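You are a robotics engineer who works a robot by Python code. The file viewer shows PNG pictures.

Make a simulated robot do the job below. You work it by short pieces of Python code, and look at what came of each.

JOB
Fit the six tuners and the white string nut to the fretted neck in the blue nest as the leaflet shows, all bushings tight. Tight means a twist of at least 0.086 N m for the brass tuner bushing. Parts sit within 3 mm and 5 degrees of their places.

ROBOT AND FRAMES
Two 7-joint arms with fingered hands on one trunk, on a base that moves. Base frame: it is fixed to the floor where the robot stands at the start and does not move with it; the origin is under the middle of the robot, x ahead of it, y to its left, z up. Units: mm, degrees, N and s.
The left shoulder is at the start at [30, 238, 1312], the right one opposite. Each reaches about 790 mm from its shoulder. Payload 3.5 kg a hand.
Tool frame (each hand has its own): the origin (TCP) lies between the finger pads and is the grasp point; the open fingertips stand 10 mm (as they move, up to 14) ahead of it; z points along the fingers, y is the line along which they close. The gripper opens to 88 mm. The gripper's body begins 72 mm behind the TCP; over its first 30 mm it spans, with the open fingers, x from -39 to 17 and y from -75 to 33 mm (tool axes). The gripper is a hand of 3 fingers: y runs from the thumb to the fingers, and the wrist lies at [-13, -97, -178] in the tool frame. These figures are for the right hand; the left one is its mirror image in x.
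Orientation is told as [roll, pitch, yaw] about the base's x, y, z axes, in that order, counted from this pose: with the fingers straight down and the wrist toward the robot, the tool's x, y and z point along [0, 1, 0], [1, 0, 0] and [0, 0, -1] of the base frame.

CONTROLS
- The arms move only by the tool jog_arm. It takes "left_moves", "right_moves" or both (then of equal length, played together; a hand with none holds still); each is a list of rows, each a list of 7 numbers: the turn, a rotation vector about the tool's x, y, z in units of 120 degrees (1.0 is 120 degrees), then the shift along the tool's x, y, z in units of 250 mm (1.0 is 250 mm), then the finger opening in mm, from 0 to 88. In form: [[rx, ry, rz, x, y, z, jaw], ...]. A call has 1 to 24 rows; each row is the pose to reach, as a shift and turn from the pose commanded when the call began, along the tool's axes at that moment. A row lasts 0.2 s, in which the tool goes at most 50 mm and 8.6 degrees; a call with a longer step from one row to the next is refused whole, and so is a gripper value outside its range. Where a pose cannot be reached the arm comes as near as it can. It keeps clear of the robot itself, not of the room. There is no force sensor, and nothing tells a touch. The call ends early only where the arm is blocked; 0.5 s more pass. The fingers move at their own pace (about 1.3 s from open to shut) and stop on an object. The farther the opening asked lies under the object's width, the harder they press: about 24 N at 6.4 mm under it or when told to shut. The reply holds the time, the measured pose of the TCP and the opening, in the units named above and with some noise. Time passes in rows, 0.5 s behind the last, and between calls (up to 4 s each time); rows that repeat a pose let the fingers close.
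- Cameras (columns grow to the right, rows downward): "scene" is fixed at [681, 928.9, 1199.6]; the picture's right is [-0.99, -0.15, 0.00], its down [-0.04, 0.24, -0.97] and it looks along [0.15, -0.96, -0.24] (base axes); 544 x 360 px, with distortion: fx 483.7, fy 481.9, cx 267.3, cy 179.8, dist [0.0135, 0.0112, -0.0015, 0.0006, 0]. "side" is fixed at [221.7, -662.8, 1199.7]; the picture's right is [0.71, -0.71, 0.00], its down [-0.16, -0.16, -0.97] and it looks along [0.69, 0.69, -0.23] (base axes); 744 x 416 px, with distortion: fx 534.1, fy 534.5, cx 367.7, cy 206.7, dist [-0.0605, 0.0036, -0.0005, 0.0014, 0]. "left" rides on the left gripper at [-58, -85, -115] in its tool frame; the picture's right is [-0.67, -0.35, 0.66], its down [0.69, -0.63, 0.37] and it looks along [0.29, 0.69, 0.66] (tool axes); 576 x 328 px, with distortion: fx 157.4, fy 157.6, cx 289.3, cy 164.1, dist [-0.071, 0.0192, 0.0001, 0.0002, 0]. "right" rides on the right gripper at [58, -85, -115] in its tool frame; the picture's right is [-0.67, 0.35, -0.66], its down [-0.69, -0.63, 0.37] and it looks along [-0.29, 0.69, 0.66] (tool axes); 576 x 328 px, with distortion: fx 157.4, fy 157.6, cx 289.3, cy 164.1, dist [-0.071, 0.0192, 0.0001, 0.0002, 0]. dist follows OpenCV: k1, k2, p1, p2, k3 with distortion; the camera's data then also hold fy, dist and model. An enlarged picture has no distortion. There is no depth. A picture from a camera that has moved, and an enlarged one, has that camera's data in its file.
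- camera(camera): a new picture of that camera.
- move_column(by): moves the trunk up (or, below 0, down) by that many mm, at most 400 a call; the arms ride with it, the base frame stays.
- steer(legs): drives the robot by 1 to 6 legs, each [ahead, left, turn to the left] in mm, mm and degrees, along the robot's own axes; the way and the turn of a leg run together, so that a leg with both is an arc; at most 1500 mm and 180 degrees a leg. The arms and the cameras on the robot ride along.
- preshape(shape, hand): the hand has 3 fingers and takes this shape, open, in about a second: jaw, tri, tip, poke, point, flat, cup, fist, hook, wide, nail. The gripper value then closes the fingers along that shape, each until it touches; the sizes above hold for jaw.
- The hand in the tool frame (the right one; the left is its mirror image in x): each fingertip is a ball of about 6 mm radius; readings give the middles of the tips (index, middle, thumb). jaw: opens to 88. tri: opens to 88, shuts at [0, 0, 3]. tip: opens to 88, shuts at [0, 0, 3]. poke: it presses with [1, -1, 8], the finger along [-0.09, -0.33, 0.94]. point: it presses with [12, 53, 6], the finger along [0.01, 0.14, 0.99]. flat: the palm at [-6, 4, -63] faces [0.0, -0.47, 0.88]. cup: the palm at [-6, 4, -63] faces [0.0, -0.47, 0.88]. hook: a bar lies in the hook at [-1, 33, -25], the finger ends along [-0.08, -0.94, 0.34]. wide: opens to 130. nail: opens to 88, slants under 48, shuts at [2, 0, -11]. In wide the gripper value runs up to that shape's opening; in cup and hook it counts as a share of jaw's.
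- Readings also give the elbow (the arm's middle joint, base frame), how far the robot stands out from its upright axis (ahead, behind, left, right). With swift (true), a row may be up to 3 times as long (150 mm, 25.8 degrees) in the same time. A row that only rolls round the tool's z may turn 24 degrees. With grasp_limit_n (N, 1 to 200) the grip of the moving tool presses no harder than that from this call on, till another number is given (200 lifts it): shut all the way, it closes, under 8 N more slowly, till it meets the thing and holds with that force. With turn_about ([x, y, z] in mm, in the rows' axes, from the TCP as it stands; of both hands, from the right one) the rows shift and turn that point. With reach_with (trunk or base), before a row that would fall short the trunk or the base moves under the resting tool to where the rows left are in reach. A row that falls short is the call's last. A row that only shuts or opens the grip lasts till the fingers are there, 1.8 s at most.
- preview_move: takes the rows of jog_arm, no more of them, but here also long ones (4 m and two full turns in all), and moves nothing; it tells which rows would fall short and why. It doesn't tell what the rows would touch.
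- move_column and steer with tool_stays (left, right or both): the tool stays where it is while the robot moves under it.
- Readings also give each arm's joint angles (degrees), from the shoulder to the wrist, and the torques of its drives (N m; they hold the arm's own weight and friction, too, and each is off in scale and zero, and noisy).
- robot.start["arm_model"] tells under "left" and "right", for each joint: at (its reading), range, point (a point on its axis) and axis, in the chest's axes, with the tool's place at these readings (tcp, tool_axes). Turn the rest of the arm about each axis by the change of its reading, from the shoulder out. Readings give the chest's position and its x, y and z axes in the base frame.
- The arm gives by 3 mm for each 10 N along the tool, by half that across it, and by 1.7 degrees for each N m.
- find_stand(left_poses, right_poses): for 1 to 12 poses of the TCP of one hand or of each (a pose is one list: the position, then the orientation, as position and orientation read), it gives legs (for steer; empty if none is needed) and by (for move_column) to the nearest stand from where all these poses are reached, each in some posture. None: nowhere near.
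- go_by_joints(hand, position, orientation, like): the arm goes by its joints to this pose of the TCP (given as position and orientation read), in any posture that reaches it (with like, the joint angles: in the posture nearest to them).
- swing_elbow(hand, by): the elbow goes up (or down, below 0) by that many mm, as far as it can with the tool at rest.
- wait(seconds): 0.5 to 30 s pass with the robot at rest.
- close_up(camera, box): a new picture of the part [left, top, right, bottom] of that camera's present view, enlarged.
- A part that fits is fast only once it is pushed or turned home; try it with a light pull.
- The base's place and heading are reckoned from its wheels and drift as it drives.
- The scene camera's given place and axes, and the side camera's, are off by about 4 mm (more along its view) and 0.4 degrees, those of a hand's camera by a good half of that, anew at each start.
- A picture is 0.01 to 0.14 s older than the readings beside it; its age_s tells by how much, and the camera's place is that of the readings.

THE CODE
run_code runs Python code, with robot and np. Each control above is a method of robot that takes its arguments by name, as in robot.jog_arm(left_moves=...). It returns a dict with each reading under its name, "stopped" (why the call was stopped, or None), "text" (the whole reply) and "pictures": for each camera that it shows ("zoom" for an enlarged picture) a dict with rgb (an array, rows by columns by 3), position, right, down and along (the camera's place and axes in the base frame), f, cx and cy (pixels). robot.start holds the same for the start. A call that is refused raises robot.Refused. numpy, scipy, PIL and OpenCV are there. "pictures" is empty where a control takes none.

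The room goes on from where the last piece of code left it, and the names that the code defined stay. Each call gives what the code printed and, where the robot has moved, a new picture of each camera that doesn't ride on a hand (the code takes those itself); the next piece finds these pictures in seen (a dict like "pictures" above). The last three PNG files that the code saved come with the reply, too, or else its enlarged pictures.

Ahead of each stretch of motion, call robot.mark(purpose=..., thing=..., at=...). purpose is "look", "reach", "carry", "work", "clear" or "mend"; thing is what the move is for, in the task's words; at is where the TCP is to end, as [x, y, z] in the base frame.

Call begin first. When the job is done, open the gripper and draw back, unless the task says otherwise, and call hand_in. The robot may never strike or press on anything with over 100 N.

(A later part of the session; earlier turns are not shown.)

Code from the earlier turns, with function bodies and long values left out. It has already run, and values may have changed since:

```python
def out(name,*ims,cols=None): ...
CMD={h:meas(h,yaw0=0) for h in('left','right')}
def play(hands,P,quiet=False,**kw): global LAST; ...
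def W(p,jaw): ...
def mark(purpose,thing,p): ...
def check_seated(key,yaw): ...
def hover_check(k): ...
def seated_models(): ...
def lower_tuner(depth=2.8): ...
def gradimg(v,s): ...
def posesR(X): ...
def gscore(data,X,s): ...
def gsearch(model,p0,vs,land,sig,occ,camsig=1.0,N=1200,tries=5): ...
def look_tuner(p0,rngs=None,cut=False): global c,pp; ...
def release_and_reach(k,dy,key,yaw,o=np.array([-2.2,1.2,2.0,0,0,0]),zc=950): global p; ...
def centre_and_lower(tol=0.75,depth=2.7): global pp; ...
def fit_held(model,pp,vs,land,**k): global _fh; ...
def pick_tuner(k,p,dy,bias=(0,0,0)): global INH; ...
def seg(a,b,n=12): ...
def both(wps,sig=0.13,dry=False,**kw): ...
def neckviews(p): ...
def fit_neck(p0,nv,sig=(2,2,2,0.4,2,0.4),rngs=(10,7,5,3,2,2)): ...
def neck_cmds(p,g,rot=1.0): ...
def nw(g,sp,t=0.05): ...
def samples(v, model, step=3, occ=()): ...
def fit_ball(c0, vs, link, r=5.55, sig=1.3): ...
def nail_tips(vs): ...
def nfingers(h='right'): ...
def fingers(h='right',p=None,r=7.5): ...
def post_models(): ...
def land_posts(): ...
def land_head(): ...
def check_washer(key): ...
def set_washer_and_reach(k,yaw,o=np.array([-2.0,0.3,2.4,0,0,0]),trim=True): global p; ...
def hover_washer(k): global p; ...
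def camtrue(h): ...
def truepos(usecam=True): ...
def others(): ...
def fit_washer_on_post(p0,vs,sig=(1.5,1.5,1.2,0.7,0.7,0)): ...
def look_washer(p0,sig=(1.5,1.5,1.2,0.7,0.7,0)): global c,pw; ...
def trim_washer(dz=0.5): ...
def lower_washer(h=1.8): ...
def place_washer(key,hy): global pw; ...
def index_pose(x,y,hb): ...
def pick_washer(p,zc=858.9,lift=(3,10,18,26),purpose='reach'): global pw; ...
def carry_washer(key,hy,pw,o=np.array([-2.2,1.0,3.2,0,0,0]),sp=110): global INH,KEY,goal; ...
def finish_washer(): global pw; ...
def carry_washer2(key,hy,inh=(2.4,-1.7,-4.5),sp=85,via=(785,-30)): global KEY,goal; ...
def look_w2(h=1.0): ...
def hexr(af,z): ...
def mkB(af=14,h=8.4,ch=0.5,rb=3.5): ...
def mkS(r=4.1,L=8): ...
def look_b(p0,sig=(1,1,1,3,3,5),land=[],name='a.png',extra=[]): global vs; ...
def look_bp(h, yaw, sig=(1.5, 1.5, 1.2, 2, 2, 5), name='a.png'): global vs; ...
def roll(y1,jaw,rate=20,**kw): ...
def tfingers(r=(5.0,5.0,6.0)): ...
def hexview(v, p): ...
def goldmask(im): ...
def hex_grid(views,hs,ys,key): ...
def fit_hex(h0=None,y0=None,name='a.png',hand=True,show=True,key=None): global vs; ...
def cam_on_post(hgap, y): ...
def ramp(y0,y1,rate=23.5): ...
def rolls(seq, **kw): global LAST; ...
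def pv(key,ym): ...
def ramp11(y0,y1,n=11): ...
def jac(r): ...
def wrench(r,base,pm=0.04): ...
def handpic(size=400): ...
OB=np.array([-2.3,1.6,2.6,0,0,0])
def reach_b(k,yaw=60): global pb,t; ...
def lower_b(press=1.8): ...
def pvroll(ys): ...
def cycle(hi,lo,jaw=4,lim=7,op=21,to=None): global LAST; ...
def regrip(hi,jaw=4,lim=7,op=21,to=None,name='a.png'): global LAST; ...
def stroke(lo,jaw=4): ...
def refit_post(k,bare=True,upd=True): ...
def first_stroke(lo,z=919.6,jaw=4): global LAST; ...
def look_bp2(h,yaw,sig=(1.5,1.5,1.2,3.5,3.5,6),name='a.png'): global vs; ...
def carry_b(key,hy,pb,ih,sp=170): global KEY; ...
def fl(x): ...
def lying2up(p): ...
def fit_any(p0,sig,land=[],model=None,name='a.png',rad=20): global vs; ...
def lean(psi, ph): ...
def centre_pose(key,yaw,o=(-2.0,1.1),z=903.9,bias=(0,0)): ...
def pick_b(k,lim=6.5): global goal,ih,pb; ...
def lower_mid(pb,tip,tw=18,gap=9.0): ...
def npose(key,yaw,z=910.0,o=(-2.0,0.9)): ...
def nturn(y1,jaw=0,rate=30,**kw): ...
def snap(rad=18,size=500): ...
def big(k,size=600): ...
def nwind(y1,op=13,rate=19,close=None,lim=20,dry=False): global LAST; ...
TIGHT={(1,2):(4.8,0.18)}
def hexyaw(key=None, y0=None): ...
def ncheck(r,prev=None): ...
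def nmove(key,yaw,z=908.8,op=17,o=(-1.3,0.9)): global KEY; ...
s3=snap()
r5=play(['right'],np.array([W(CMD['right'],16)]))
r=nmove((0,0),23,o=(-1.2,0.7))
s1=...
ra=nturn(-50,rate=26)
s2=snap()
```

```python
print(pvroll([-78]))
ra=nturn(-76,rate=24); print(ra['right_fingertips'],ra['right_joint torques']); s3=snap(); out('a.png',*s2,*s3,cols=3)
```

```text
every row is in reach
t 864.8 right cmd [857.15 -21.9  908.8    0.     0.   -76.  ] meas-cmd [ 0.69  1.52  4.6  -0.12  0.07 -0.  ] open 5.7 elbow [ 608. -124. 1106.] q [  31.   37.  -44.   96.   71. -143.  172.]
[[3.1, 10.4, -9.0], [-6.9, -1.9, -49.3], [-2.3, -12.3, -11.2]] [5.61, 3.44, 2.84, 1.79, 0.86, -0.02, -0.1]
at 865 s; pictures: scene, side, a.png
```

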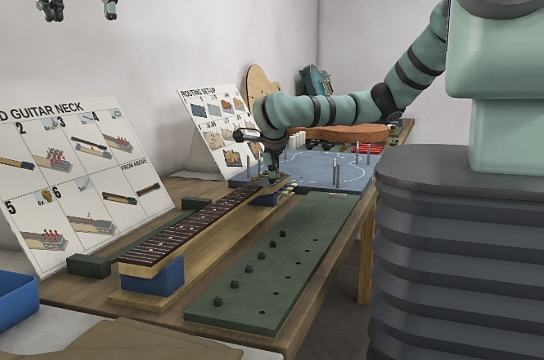

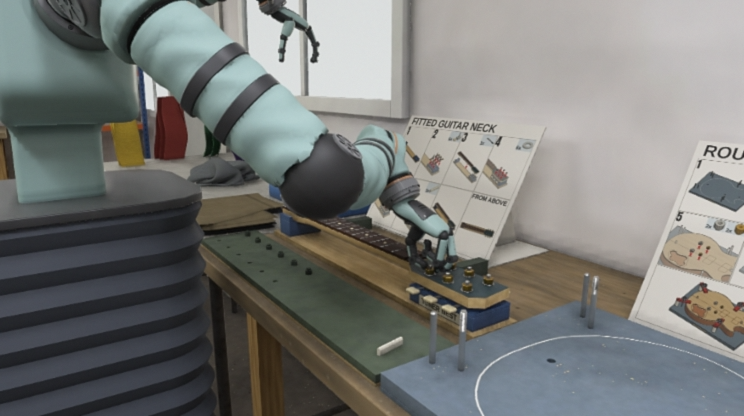

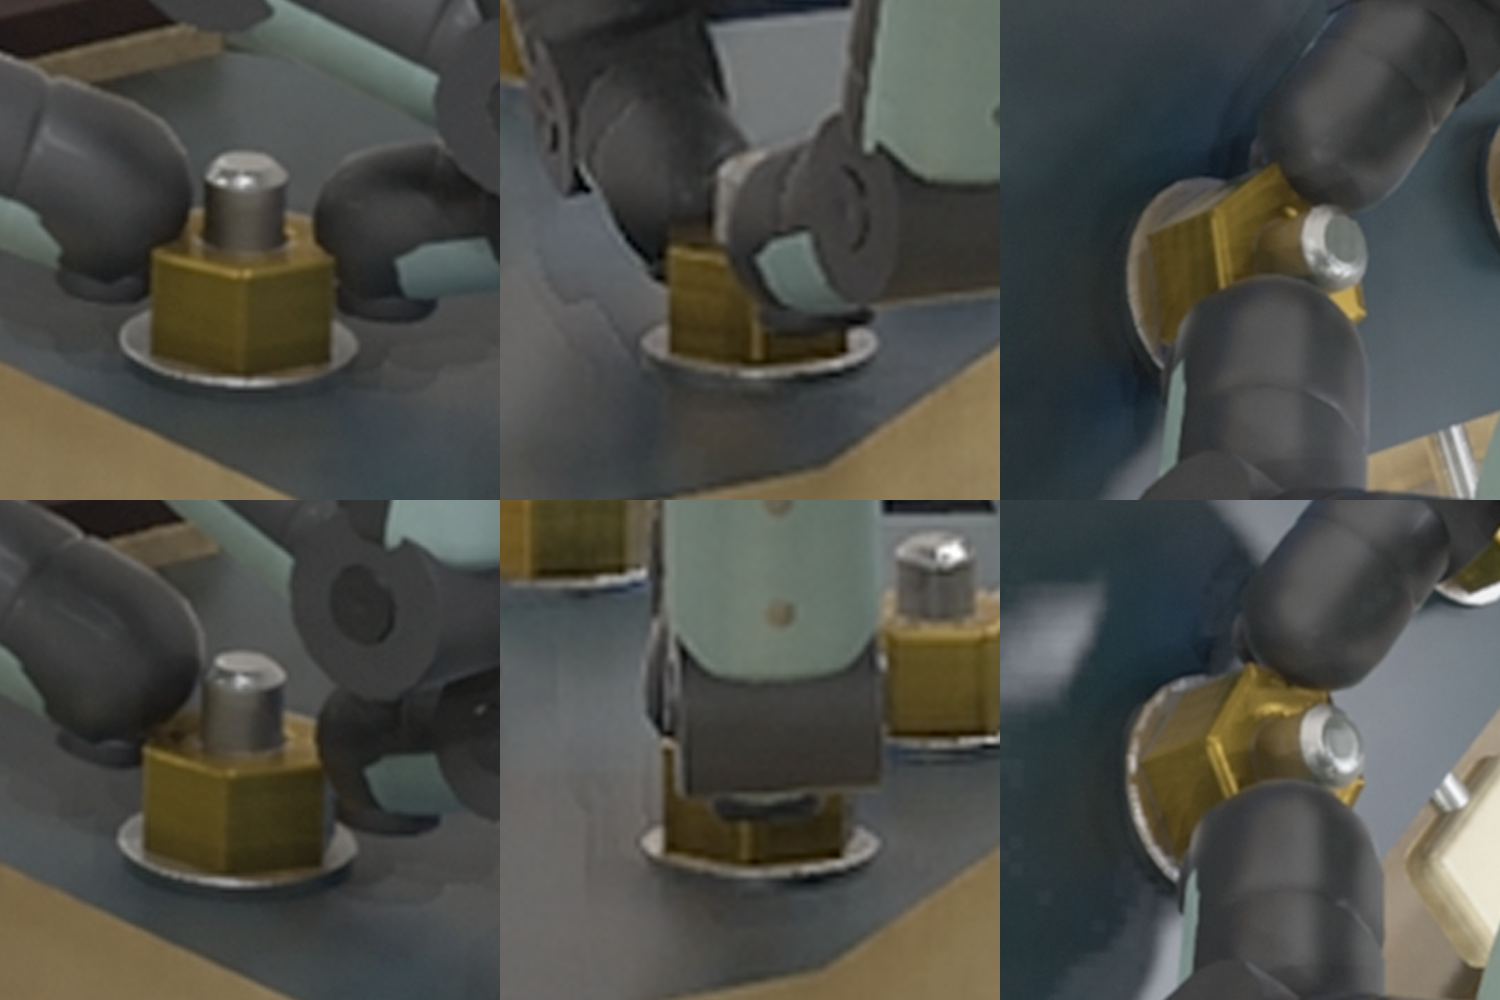

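```python
r5=play(['right'],np.array([W(CMD['right'],17)])); print(r5['right_fingertips'],r5['right_joint torques'])
print(wrench(ra,[r5])); out('a.png',*snap())
```

```text
t 866.2 right cmd [857.15 -21.9  908.8    0.     0.   -76.  ] meas-cmd [-1.45  2.02  2.6  -0.1  -0.02 -0.1 ] open 17.8 elbow [ 607. -126. 1104.] q [  31.   37.  -44.   96.   70. -143.  172.]
[[1.9, 14.7, -9.8], [-6.8, -4.2, -40.9], [1.7, -15.4, -12.0]] [9.72, 5.49, 4.58, 1.61, -0.46, -0.42, -0.08]
(array([-8.33,  2.23, -0.71, -0.04, -0.02, -0.32]), array([0.49, 0.26, 0.52, 0.04, 0.04, 0.03]), array([-2.23, -3.02, -0.2 ,  0.33, -0.88, -1.02,  0.26]))
at 866 s; pictures: scene, side, a.png
```

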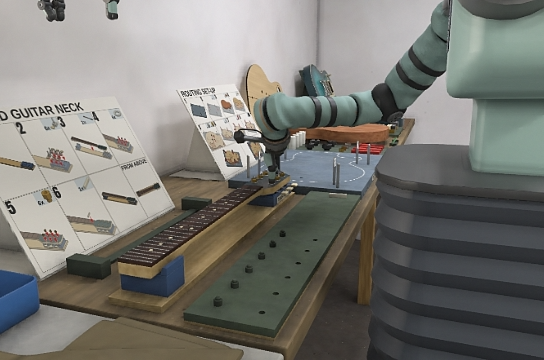

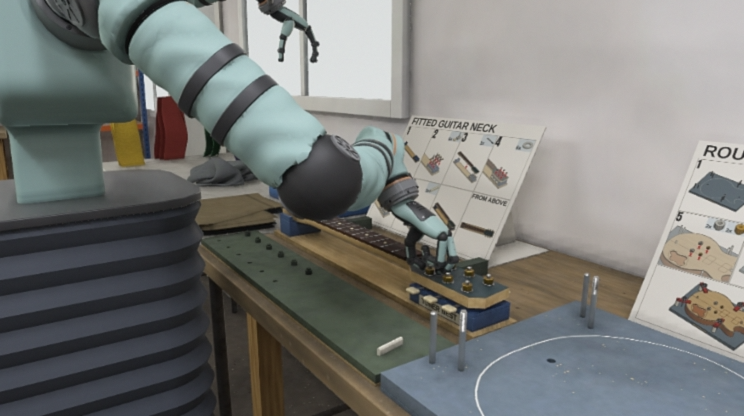

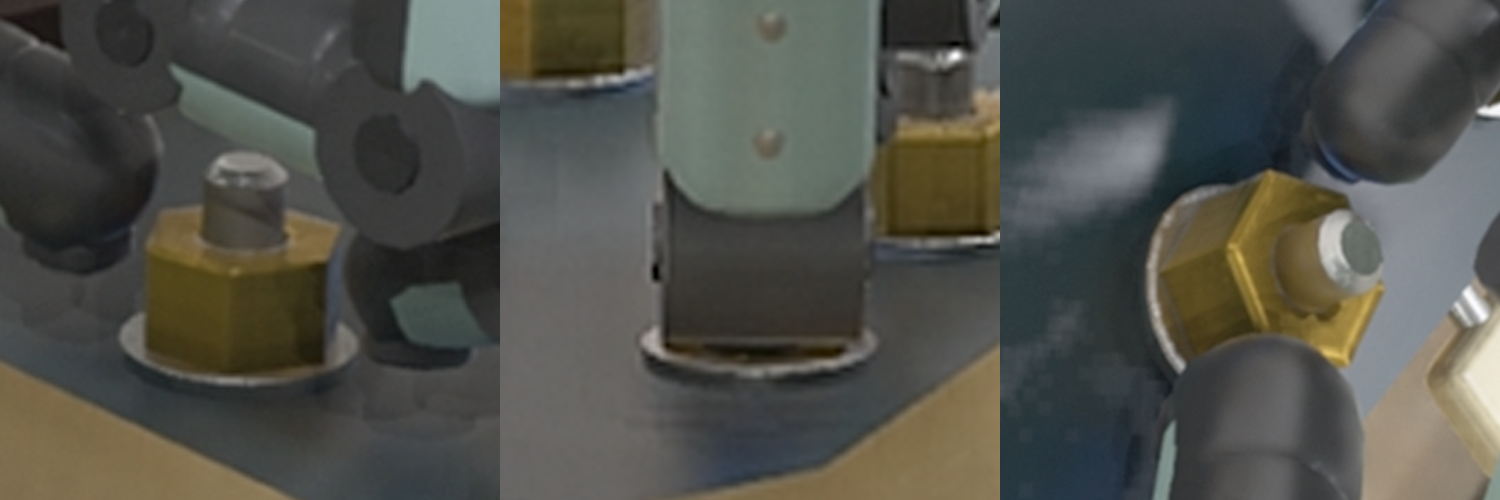

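```python
TIGHT[(0,0)]=(14,0.3)
mark('reach','brass tuner bushing',npose((0,1),111,908.8)+OB)
print(nwind(45,op=17,dry=True)[:100])
nwind(45,op=17)
r=nmove((0,1),111,o=(-1.0,1.2))
if r is not None:
    s0=nmove.im; ra=nturn(41,rate=38); print(ra['right_fingertips'],ra['right_joint torques']); s1=snap(); out('a.png',*s0,*s1,cols=3)
```

```text
every row is in reach
right fingertips at the last pose, as now bent (base frame): [[854.0, -171.0, 
t 868.4 [862.1  -19.66 908.8    0.     0.    45.  ] off [-1.4  -0.27  1.8   0.21 -0.35 -0.  ] open 17.3 [[1.9, 14.7, -9.8], [-6.6, -2.4, -39.9], [2.8, -16.2, -10.7]] [10.44, 6.77, 5.6, -1.4, -0.01, 0.1, -0.07]
t 871.5 right cmd [860.21 -57.22 908.8    0.     0.   111.  ] meas-cmd [-0.32  0.05  1.9   0.09  0.04 -0.1 ] open 17.3 elbow [ 647. -178. 1215.] q [ 51.  56. -69.  61. 148. -88. -85.]
[[1.9, 14.7, -9.8], [-6.6, -2.4, -39.9], [2.8, -16.2, -10.7]] [11.4, 8.74, 5.02, -0.61, 0.18, -0.12, -0.03]
t 872.8 right cmd [860.21 -57.22 908.8    0.     0.   111.  ] meas-cmd [-0.4   0.44  2.3   0.    0.   -0.1 ] open 7.0 elbow [ 647. -179. 1214.] q [ 51.  56. -69.  61. 148. -88. -85.]
[[2.8, 8.3, -10.3], [-6.4, -4.0, -45.6], [2.2, -12.7, -12.2]] [10.86, 7.72, 4.38, -0.98, 0.33, -0.28, -0.05]
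t 875.3 right cmd [861.77 -60.44 908.8    0.     0.    41.  ] meas-cmd [-1.39 -0.29  3.5   0.28 -0.02 -0.3 ] open 6.3 elbow [ 604. -232. 1280.] q [ 55.  74. -92.  94. 103. -15. -18.]
[[3.1, 7.9, -9.4], [-6.5, -2.7, -50.3], [1.7, -12.6, -11.5]] [9.45, 7.57, 5.44, -0.26, 0.1, 0.3, 0.11]
at 875 s; pictures: scene, side, a.png
```

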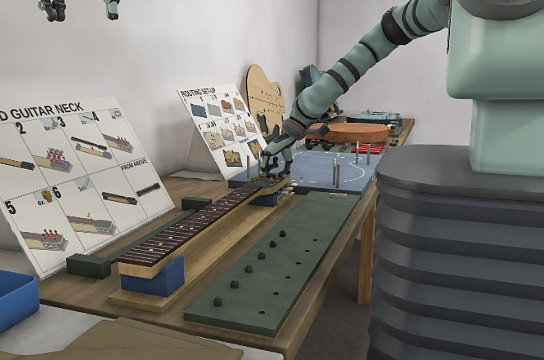

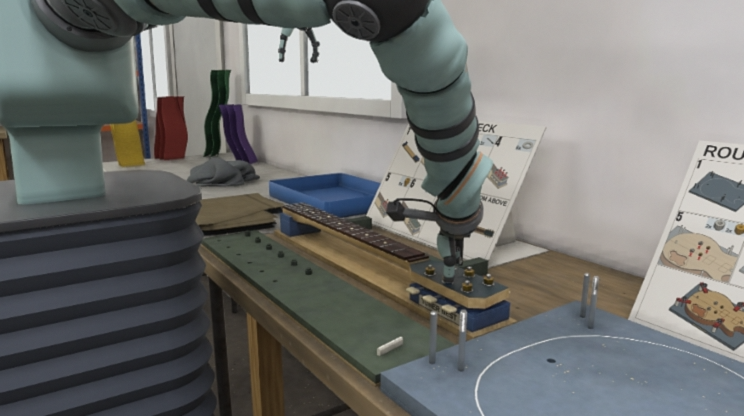

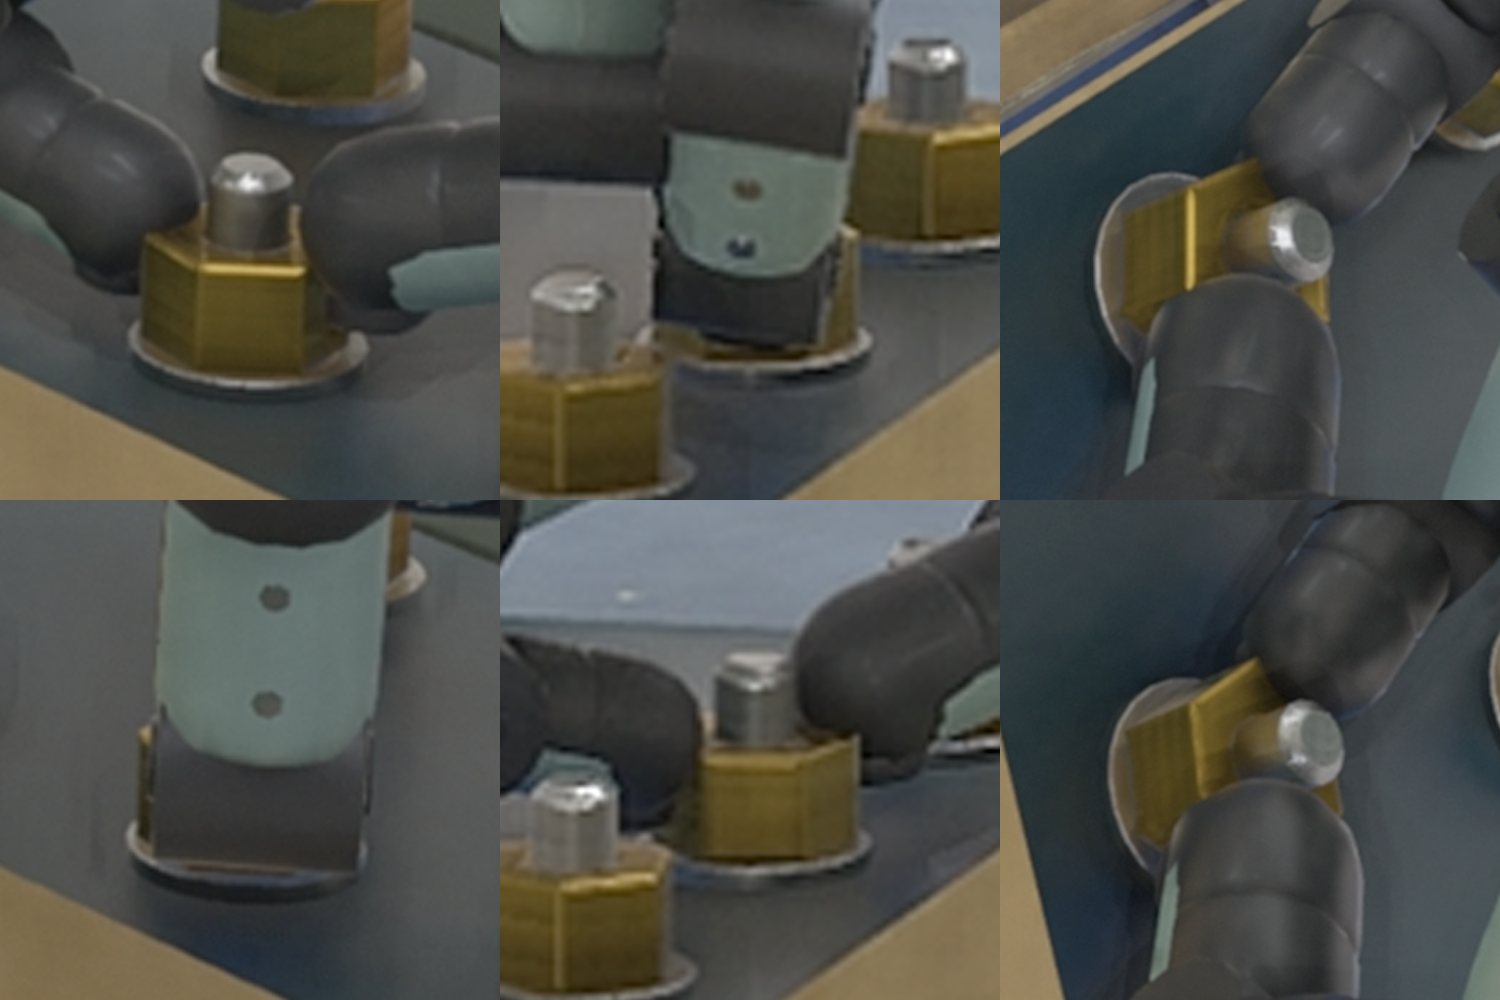

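```python
print(pvroll([-30]))
ra=nturn(6,rate=28); print(ra['right_fingertips'],ra['right_joint torques']); s2=snap(); out('a.png',*s1,*s2,cols=3)
```

```text
every row is in reach
t 877.5 right cmd [860.93 -62.12 908.8    0.     0.     6.  ] meas-cmd [-1.75  0.23  2.8   0.32 -0.17  0.1 ] open 6.2 elbow [ 560. -239. 1228.] q [ 34.  72. -65. 105.  42. -45.  74.]
[[1.8, 7.9, -10.3], [-6.5, -2.7, -50.3], [0.0, -11.9, -11.7]] [4.71, 8.99, 3.45, 0.65, 0.3, -0.15, 0.04]
at 878 s; pictures: scene, side, a.png
```

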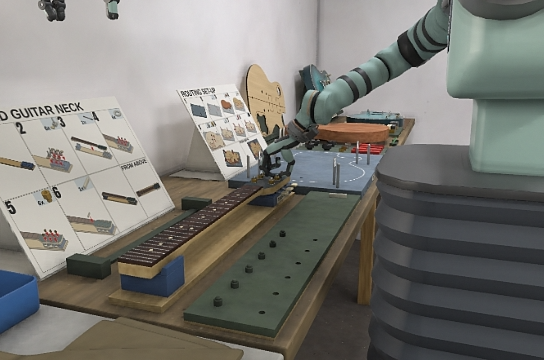

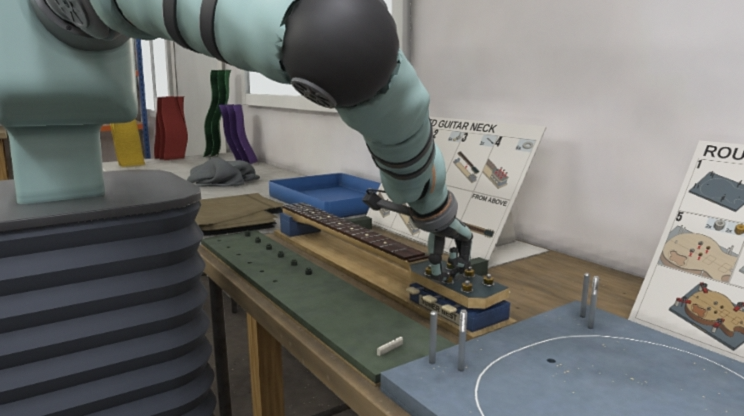

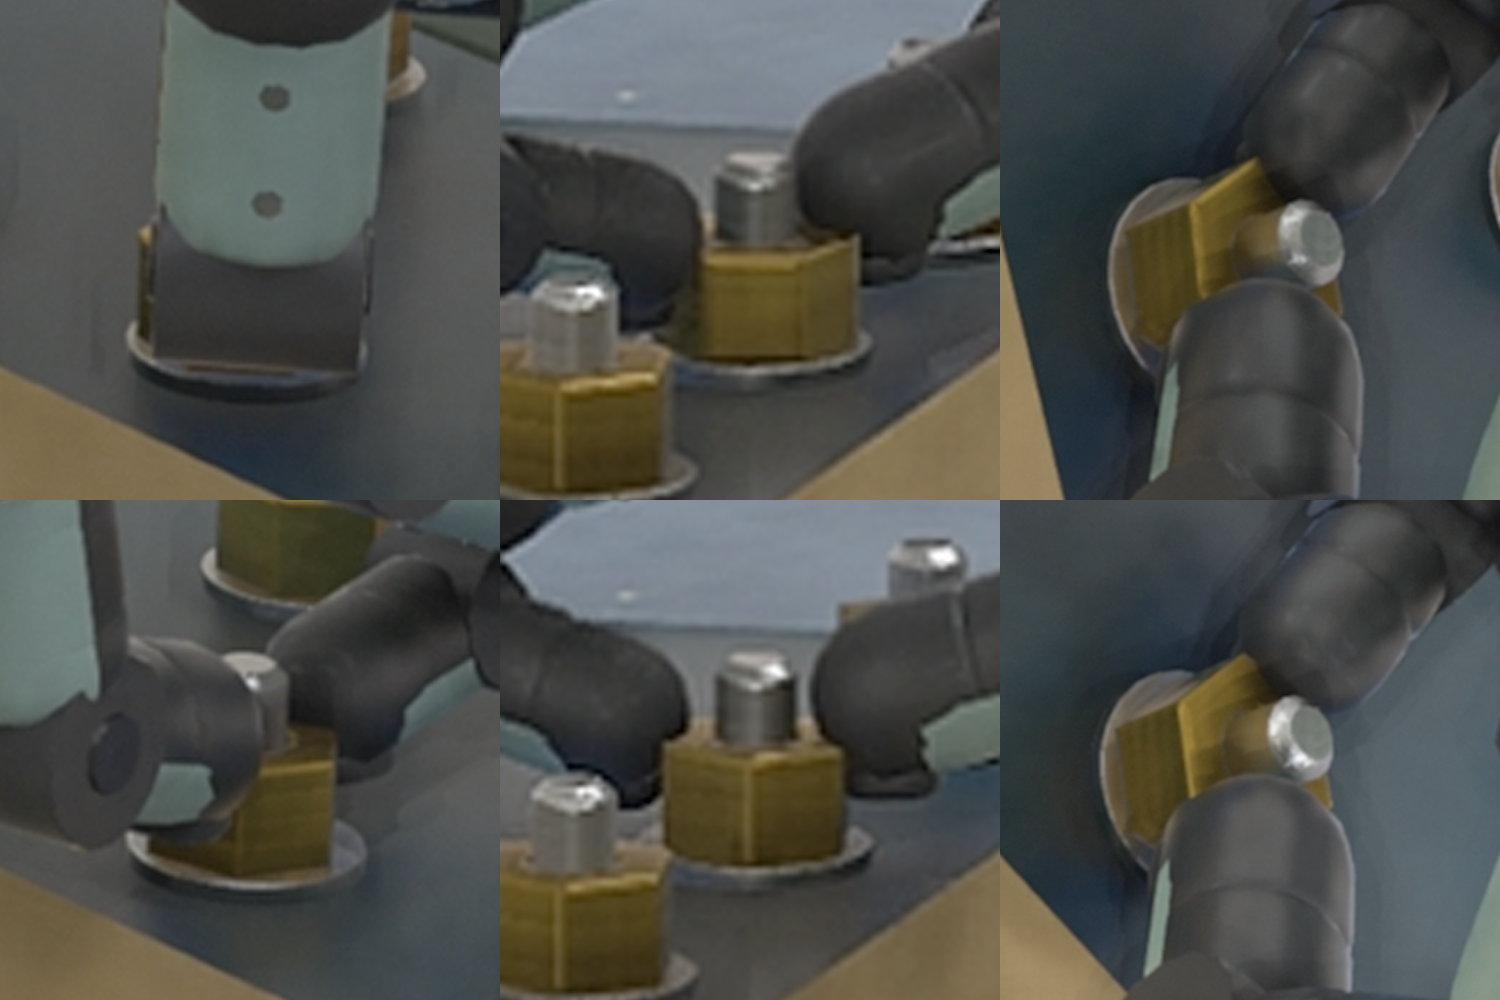

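```python
ra=nturn(-18,rate=24); print(ra['right_fingertips'],ra['right_joint torques']); s3=snap(); out('a.png',*s2,*s3,cols=3)
```

```text
t 878.8 right cmd [859.85 -62.84 908.8    0.     0.   -18.  ] meas-cmd [-1.    1.1   3.4   0.03 -0.22  0.3 ] open 6.3 elbow [ 566. -230. 1196.] q [ 30.  66. -58. 108.  42. -71. 102.]
[[2.8, 9.3, -9.7], [-6.5, -2.7, -50.3], [-0.2, -13.2, -11.8]] [4.87, 6.52, 3.44, 1.39, 0.65, 0.07, 0.04]
at 879 s; pictures: scene, side, a.png
```

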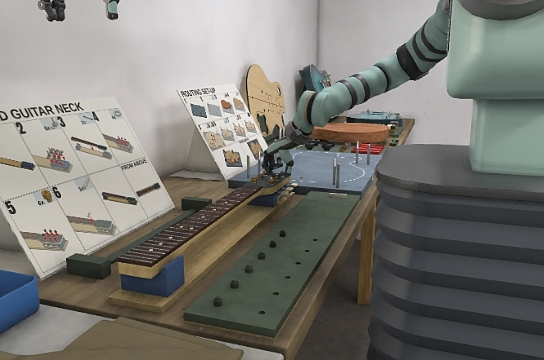

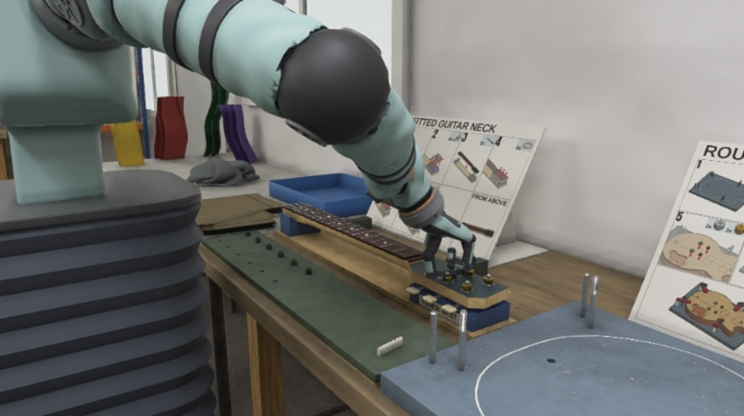

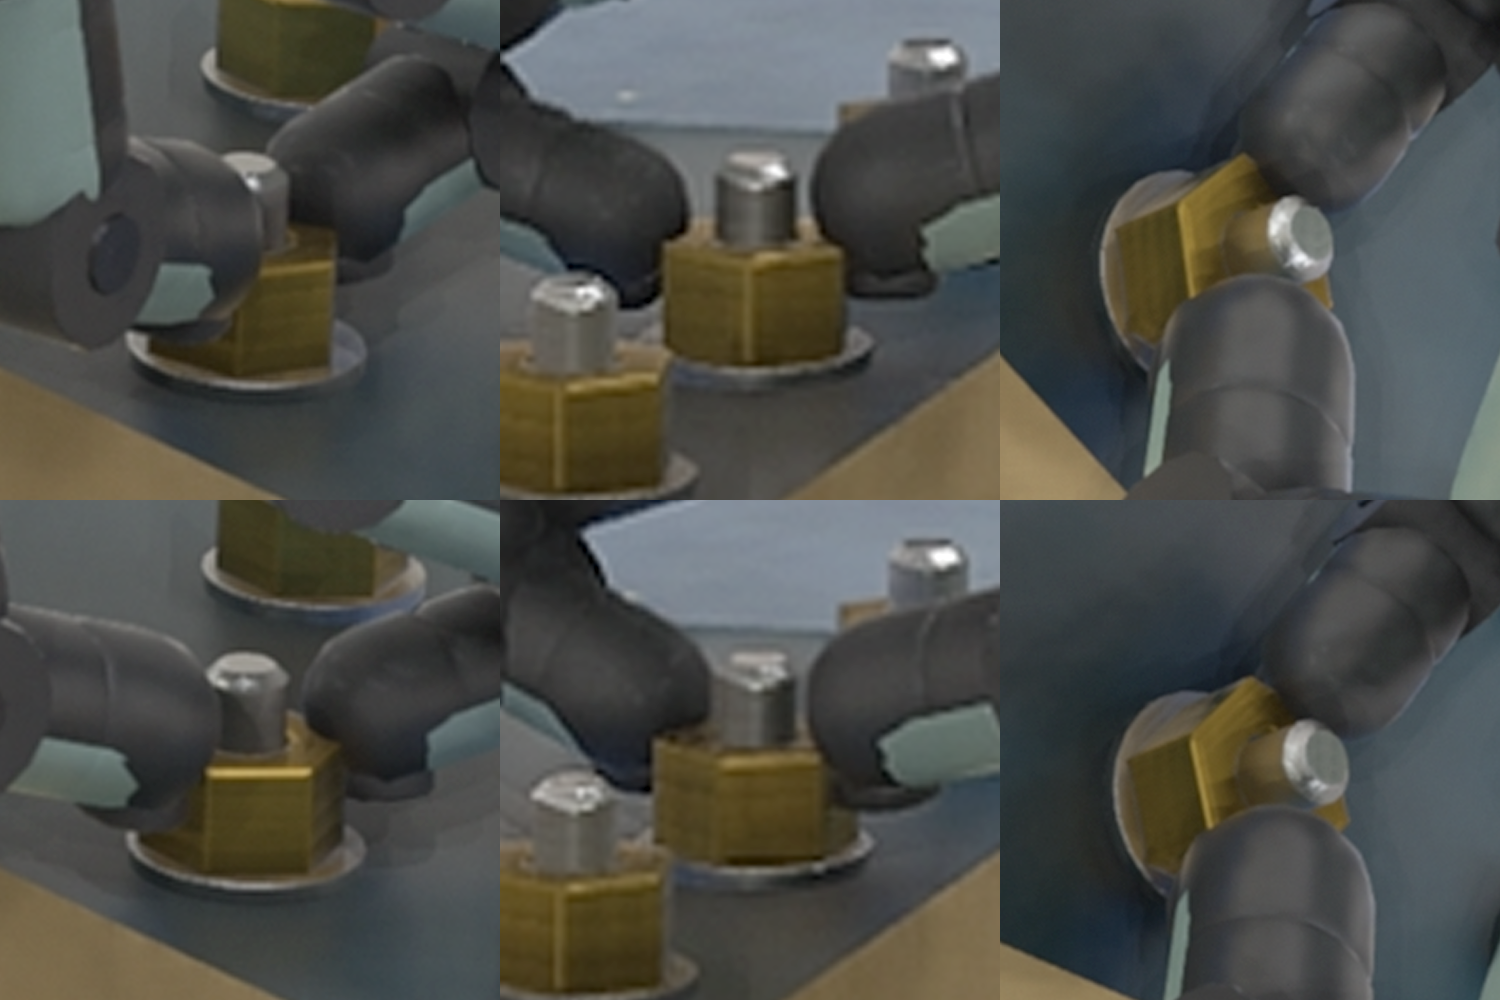

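```python
ra=nturn(-25,rate=20); print(ra['right_fingertips'],ra['right_joint torques']); s4=snap()
r5=play(['right'],np.array([W(CMD['right'],17)])); print(r5['right_fingertips'],r5['right_joint torques'])
print(wrench(ra,[r5])); out('a.png',*s4,*snap(),cols=3)
```

```text
t 879.6 right cmd [859.49 -62.96 908.8    0.     0.   -25.  ] meas-cmd [-0.92  1.06  3.5   0.18 -0.08  0.3 ] open 6.3 elbow [ 569. -221. 1188.] q [ 30.  63. -56. 108.  44. -79. 110.]
[[2.5, 8.9, -9.2], [-6.5, -2.7, -50.3], [-0.2, -13.2, -11.8]] [5.32, 6.24, 2.84, 0.21, 0.66, -0.06, 0.01]
t 881.7 right cmd [859.49 -62.96 908.8    0.     0.   -25.  ] meas-cmd [-1.88  0.26  2.    0.13  0.05  0.1 ] open 17.8 elbow [ 568. -219. 1185.] q [ 30.  63. -56. 108.  44. -80. 110.]
[[2.1, 15.5, -9.5], [-6.7, -3.2, -39.8], [1.0, -15.2, -10.3]] [8.37, 7.82, 5.53, 0.63, -0.43, -0.24, -0.03]
(array([-2.6 ,  1.06, -6.08,  0.  ,  0.03, -0.17]), array([0.46, 0.23, 0.54, 0.04, 0.04, 0.03]), array([ 1.63, -0.9 ,  0.85, -1.21,  1.03, -0.39, -0.27]))
at 882 s; pictures: scene, side, a.png
```

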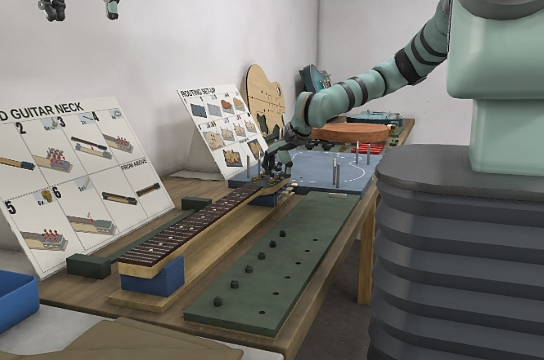

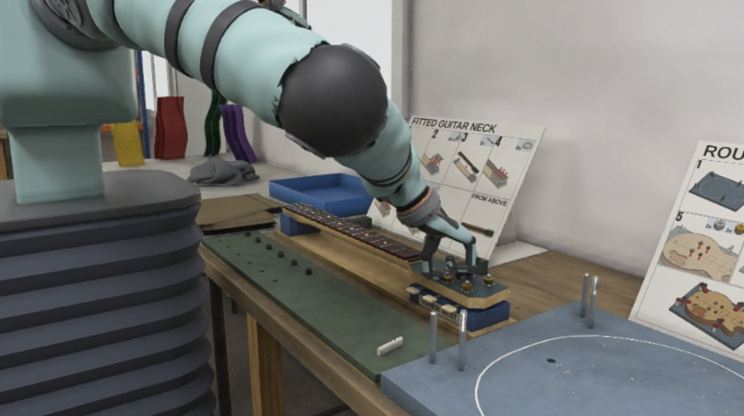

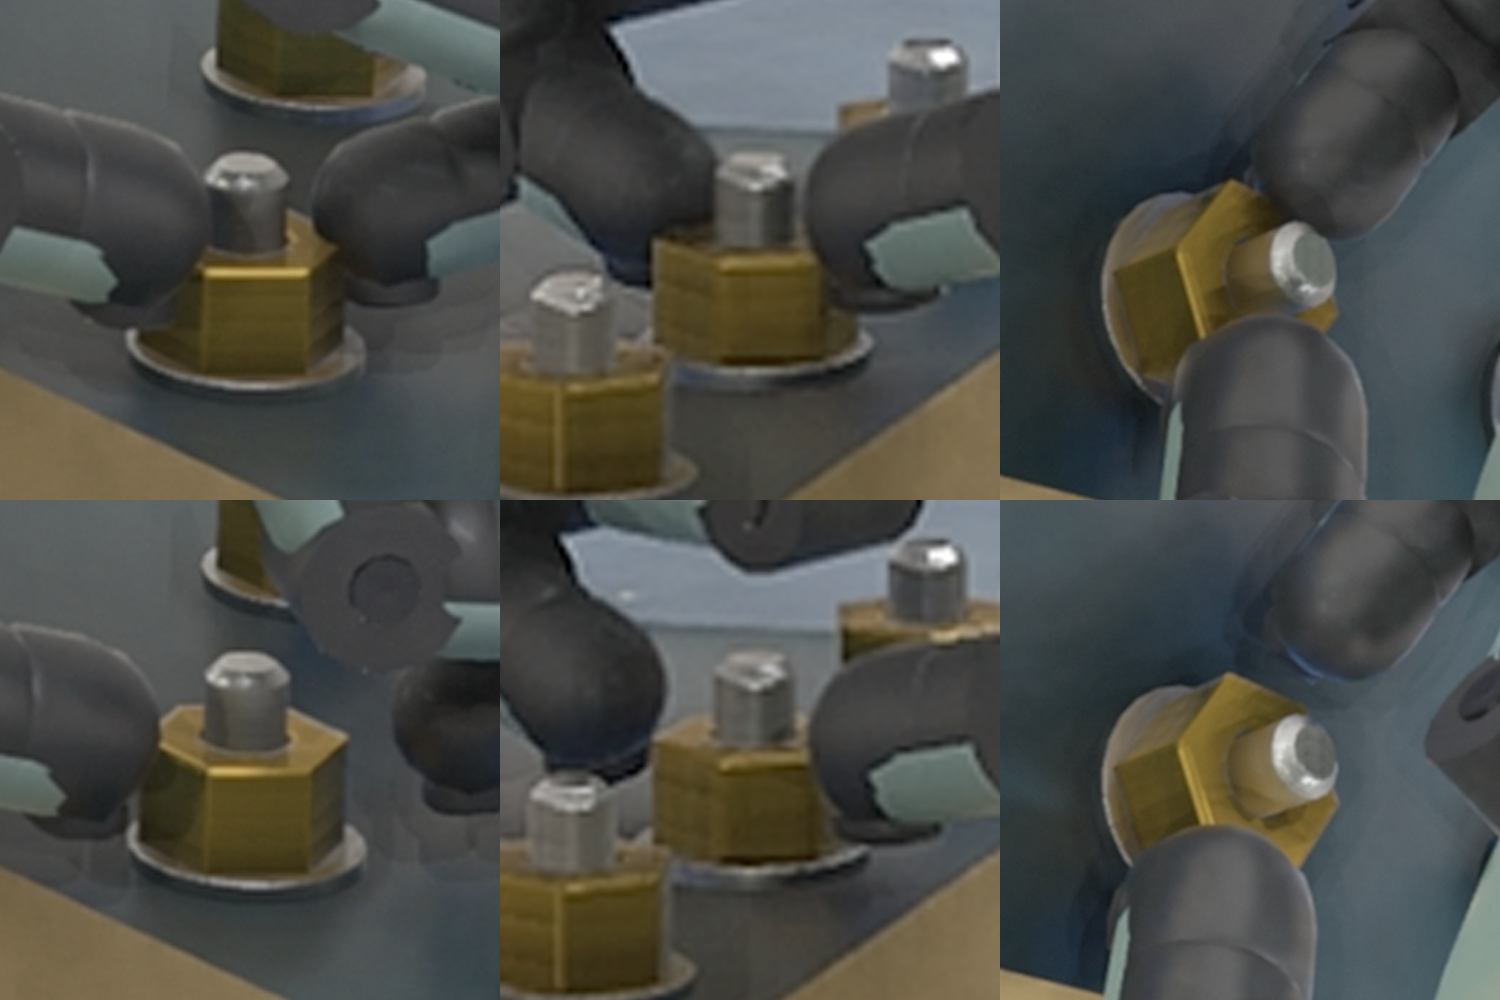

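```python
TIGHT[(0,1)]=(58,0.17)
r=nmove((0,2),81,o=(-1.1,1.0))
if r is not None:
    print(pvroll([-60]))
    s0=nmove.im; ra=nturn(6,rate=38); print(ra['right_fingertips'],ra['right_joint torques']); s1=snap(); out('a.png',*s0,*s1,cols=3)
```

```text
t 885.6 right cmd [861.49 -98.4  908.8    0.     0.    81.  ] meas-cmd [-1.29  0.34  2.3   0.15 -0.33 -0.1 ] open 17.8 elbow [ 603. -219. 1226.] q [ 43.  66. -66.  70. 146. -65. -75.]
[[2.1, 15.5, -9.5], [-6.7, -3.2, -39.8], [1.0, -15.2, -10.3]] [10.55, 10.55, 5.21, -1.03, 0.16, -0.04, -0.01]
t 886.9 right cmd [861.49 -98.4  908.8    0.     0.    81.  ] meas-cmd [-0.58  0.37  3.9   0.15 -0.33 -0.2 ] open 7.0 elbow [ 604. -218. 1226.] q [ 43.  66. -66.  70. 146. -65. -75.]
[[2.9, 8.1, -10.2], [-6.5, -2.6, -44.5], [2.0, -13.1, -10.3]] [9.57, 10.3, 4.78, -1.17, 0.05, -0.14, -0.01]
every row is in reach
t 889.5 right cmd [ 861.05 -102.17  908.8     0.      0.      6.  ] meas-cmd [-0.09 -0.83  3.5   0.41 -0.06 -0.1 ] open 6.0 elbow [ 556. -250. 1251.] q [ 36.  76. -69. 102.  44. -36.  69.]
[[2.9, 8.1, -10.2], [-7.0, -3.2, -49.6], [1.4, -13.6, -10.9]] [6.52, 9.27, 5.12, -0.55, -0.12, -0.26, -0.05]
at 890 s; pictures: scene, side, a.png
```

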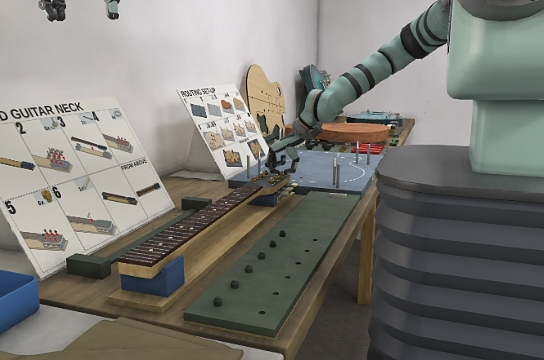

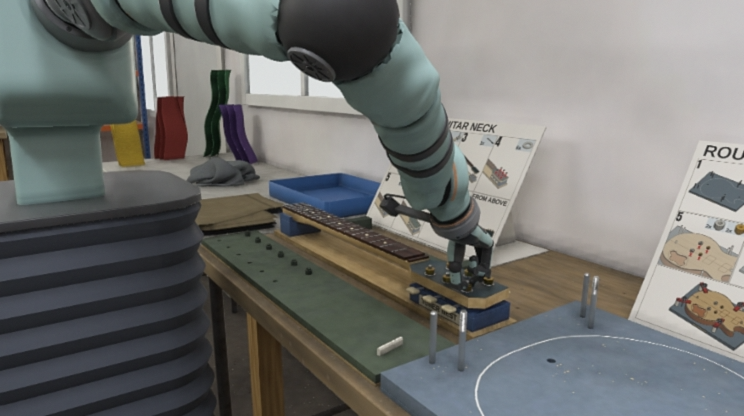

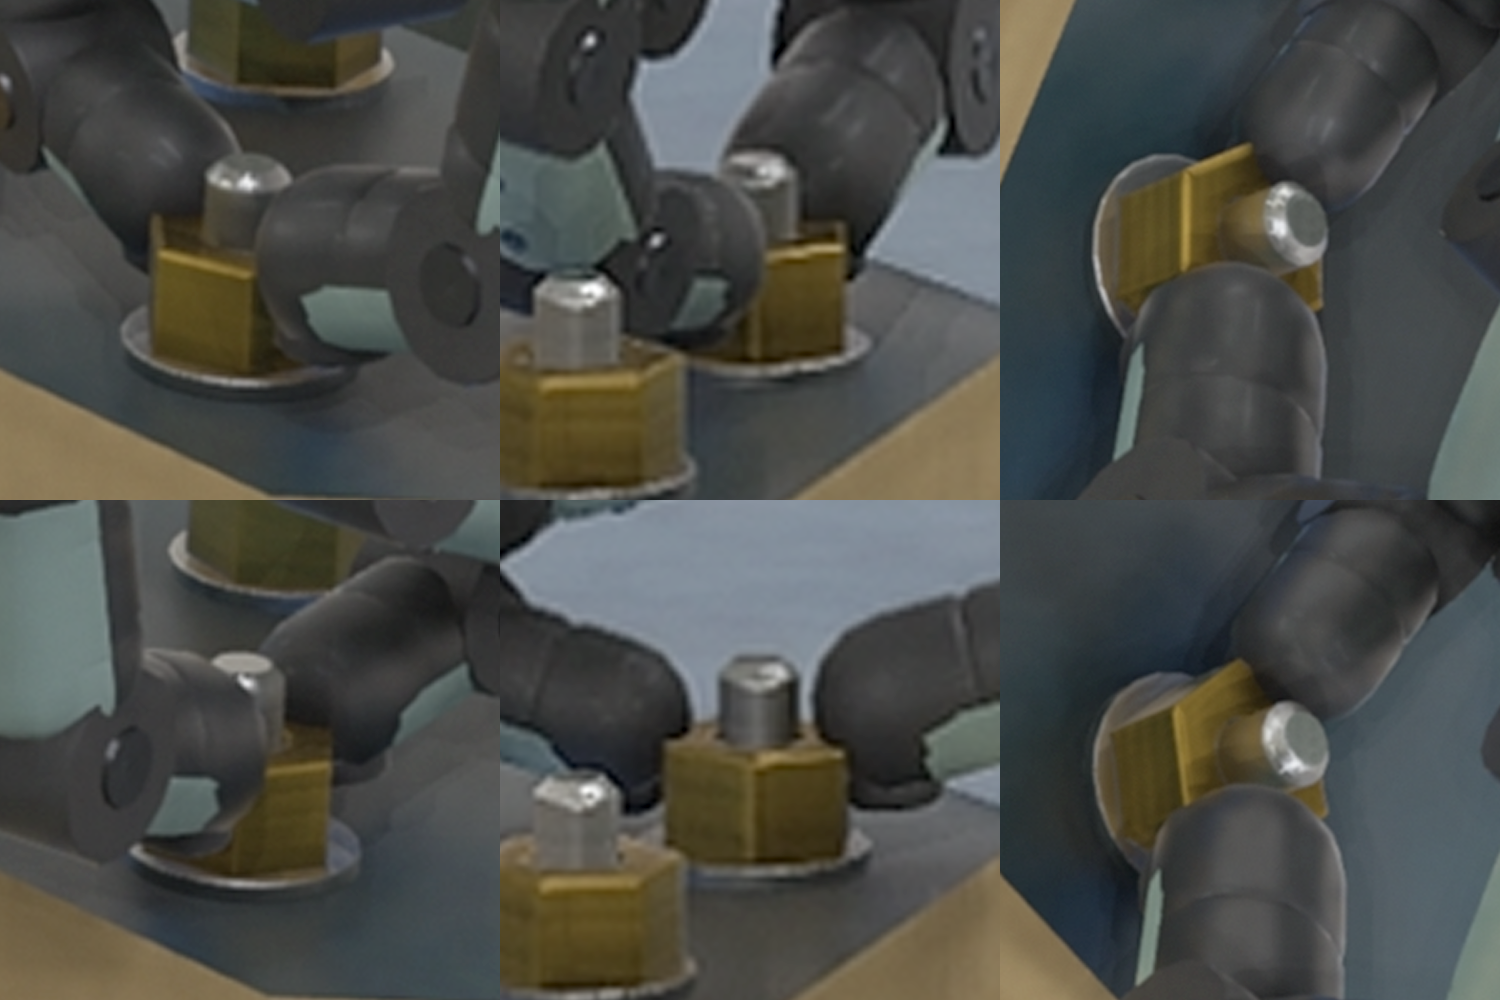

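```python
ra=nturn(-24,rate=26); print(ra['right_fingertips'],ra['right_joint torques']); s2=snap(); out('a.png',*s1,*s2,cols=3)
```

```text
t 891.1 right cmd [ 859.66 -103.    908.8     0.      0.    -24.  ] meas-cmd [-1.84 -0.1   1.8   0.24 -0.44 -0.2 ] open 5.9 elbow [ 554. -236. 1209.] q [ 30.  69. -59. 106.  43. -69. 106.]
[[2.9, 8.1, -10.2], [-6.7, -1.9, -49.7], [-0.8, -13.2, -11.4]] [5.99, 7.45, 4.47, 0.43, 0.14, -0.04, 0.06]
at 891 s; pictures: scene, side, a.png
```

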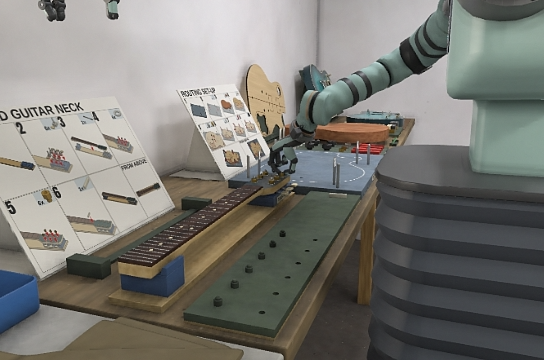

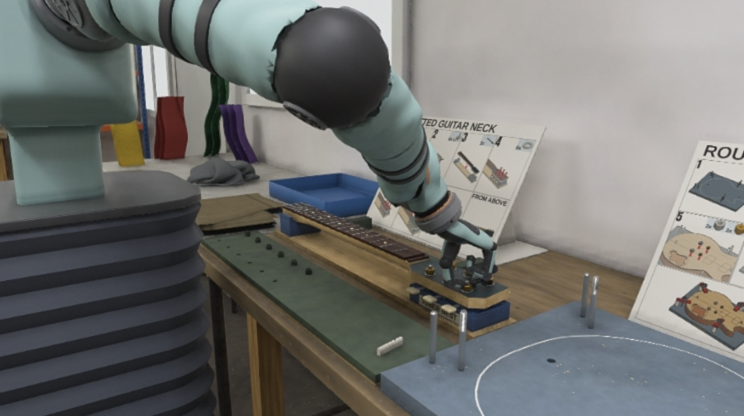

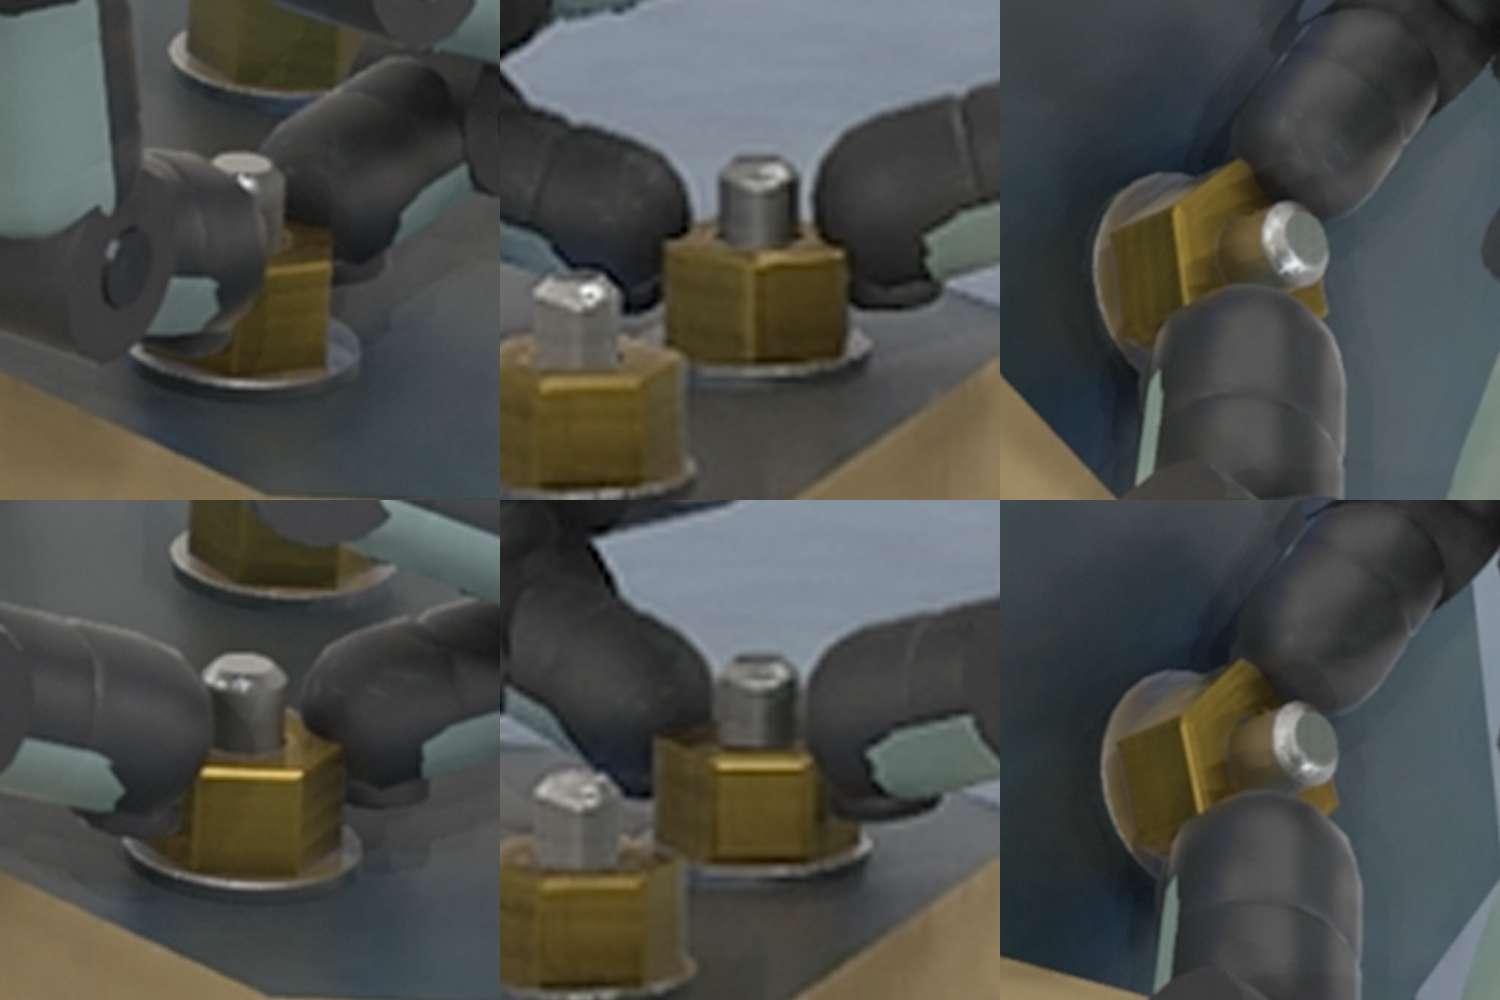

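```python
ra=nturn(-37,rate=22); print(ra['right_fingertips'],ra['right_joint torques']); s3=snap()
r5=play(['right'],np.array([W(CMD['right'],17)])); print(r5['right_fingertips'],r5['right_joint torques'])
print(wrench(ra,[r5])); out('a.png',*s3,*snap(),cols=3)
```

```text
t 891.9 right cmd [ 858.96 -103.12  908.8     0.      0.    -37.  ] meas-cmd [-1.24 -0.01  3.2   0.22 -0.04  0.2 ] open 5.9 elbow [ 568. -224. 1196.] q [ 30.  66. -56. 106.  48. -84. 120.]
[[2.9, 8.1, -10.2], [-6.7, -1.9, -49.7], [-0.8, -13.2, -11.4]] [6.23, 6.85, 4.55, 0.69, 0.12, 0.13, 0.06]
t 893.2 right cmd [ 858.96 -103.12  908.8     0.      0.    -37.  ] meas-cmd [-0.63 -1.01  2.1   0.14  0.02  0.1 ] open 18.8 elbow [ 565. -227. 1196.] q [ 30.  65. -56. 105.  48. -84. 120.]
[[1.7, 14.6, -10.8], [-7.0, -3.3, -41.4], [1.3, -15.8, -11.4]] [8.49, 9.05, 5.51, 0.21, -0.44, -0.28, -0.04]
(array([-0.29,  2.15, -3.5 , -0.03, -0.01, -0.13]), array([0.44, 0.23, 0.53, 0.04, 0.04, 0.03]), array([-3.12, -2.35,  1.66,  0.52, -0.55, -0.96,  0.08]))
at 893 s; pictures: scene, side, a.png
```

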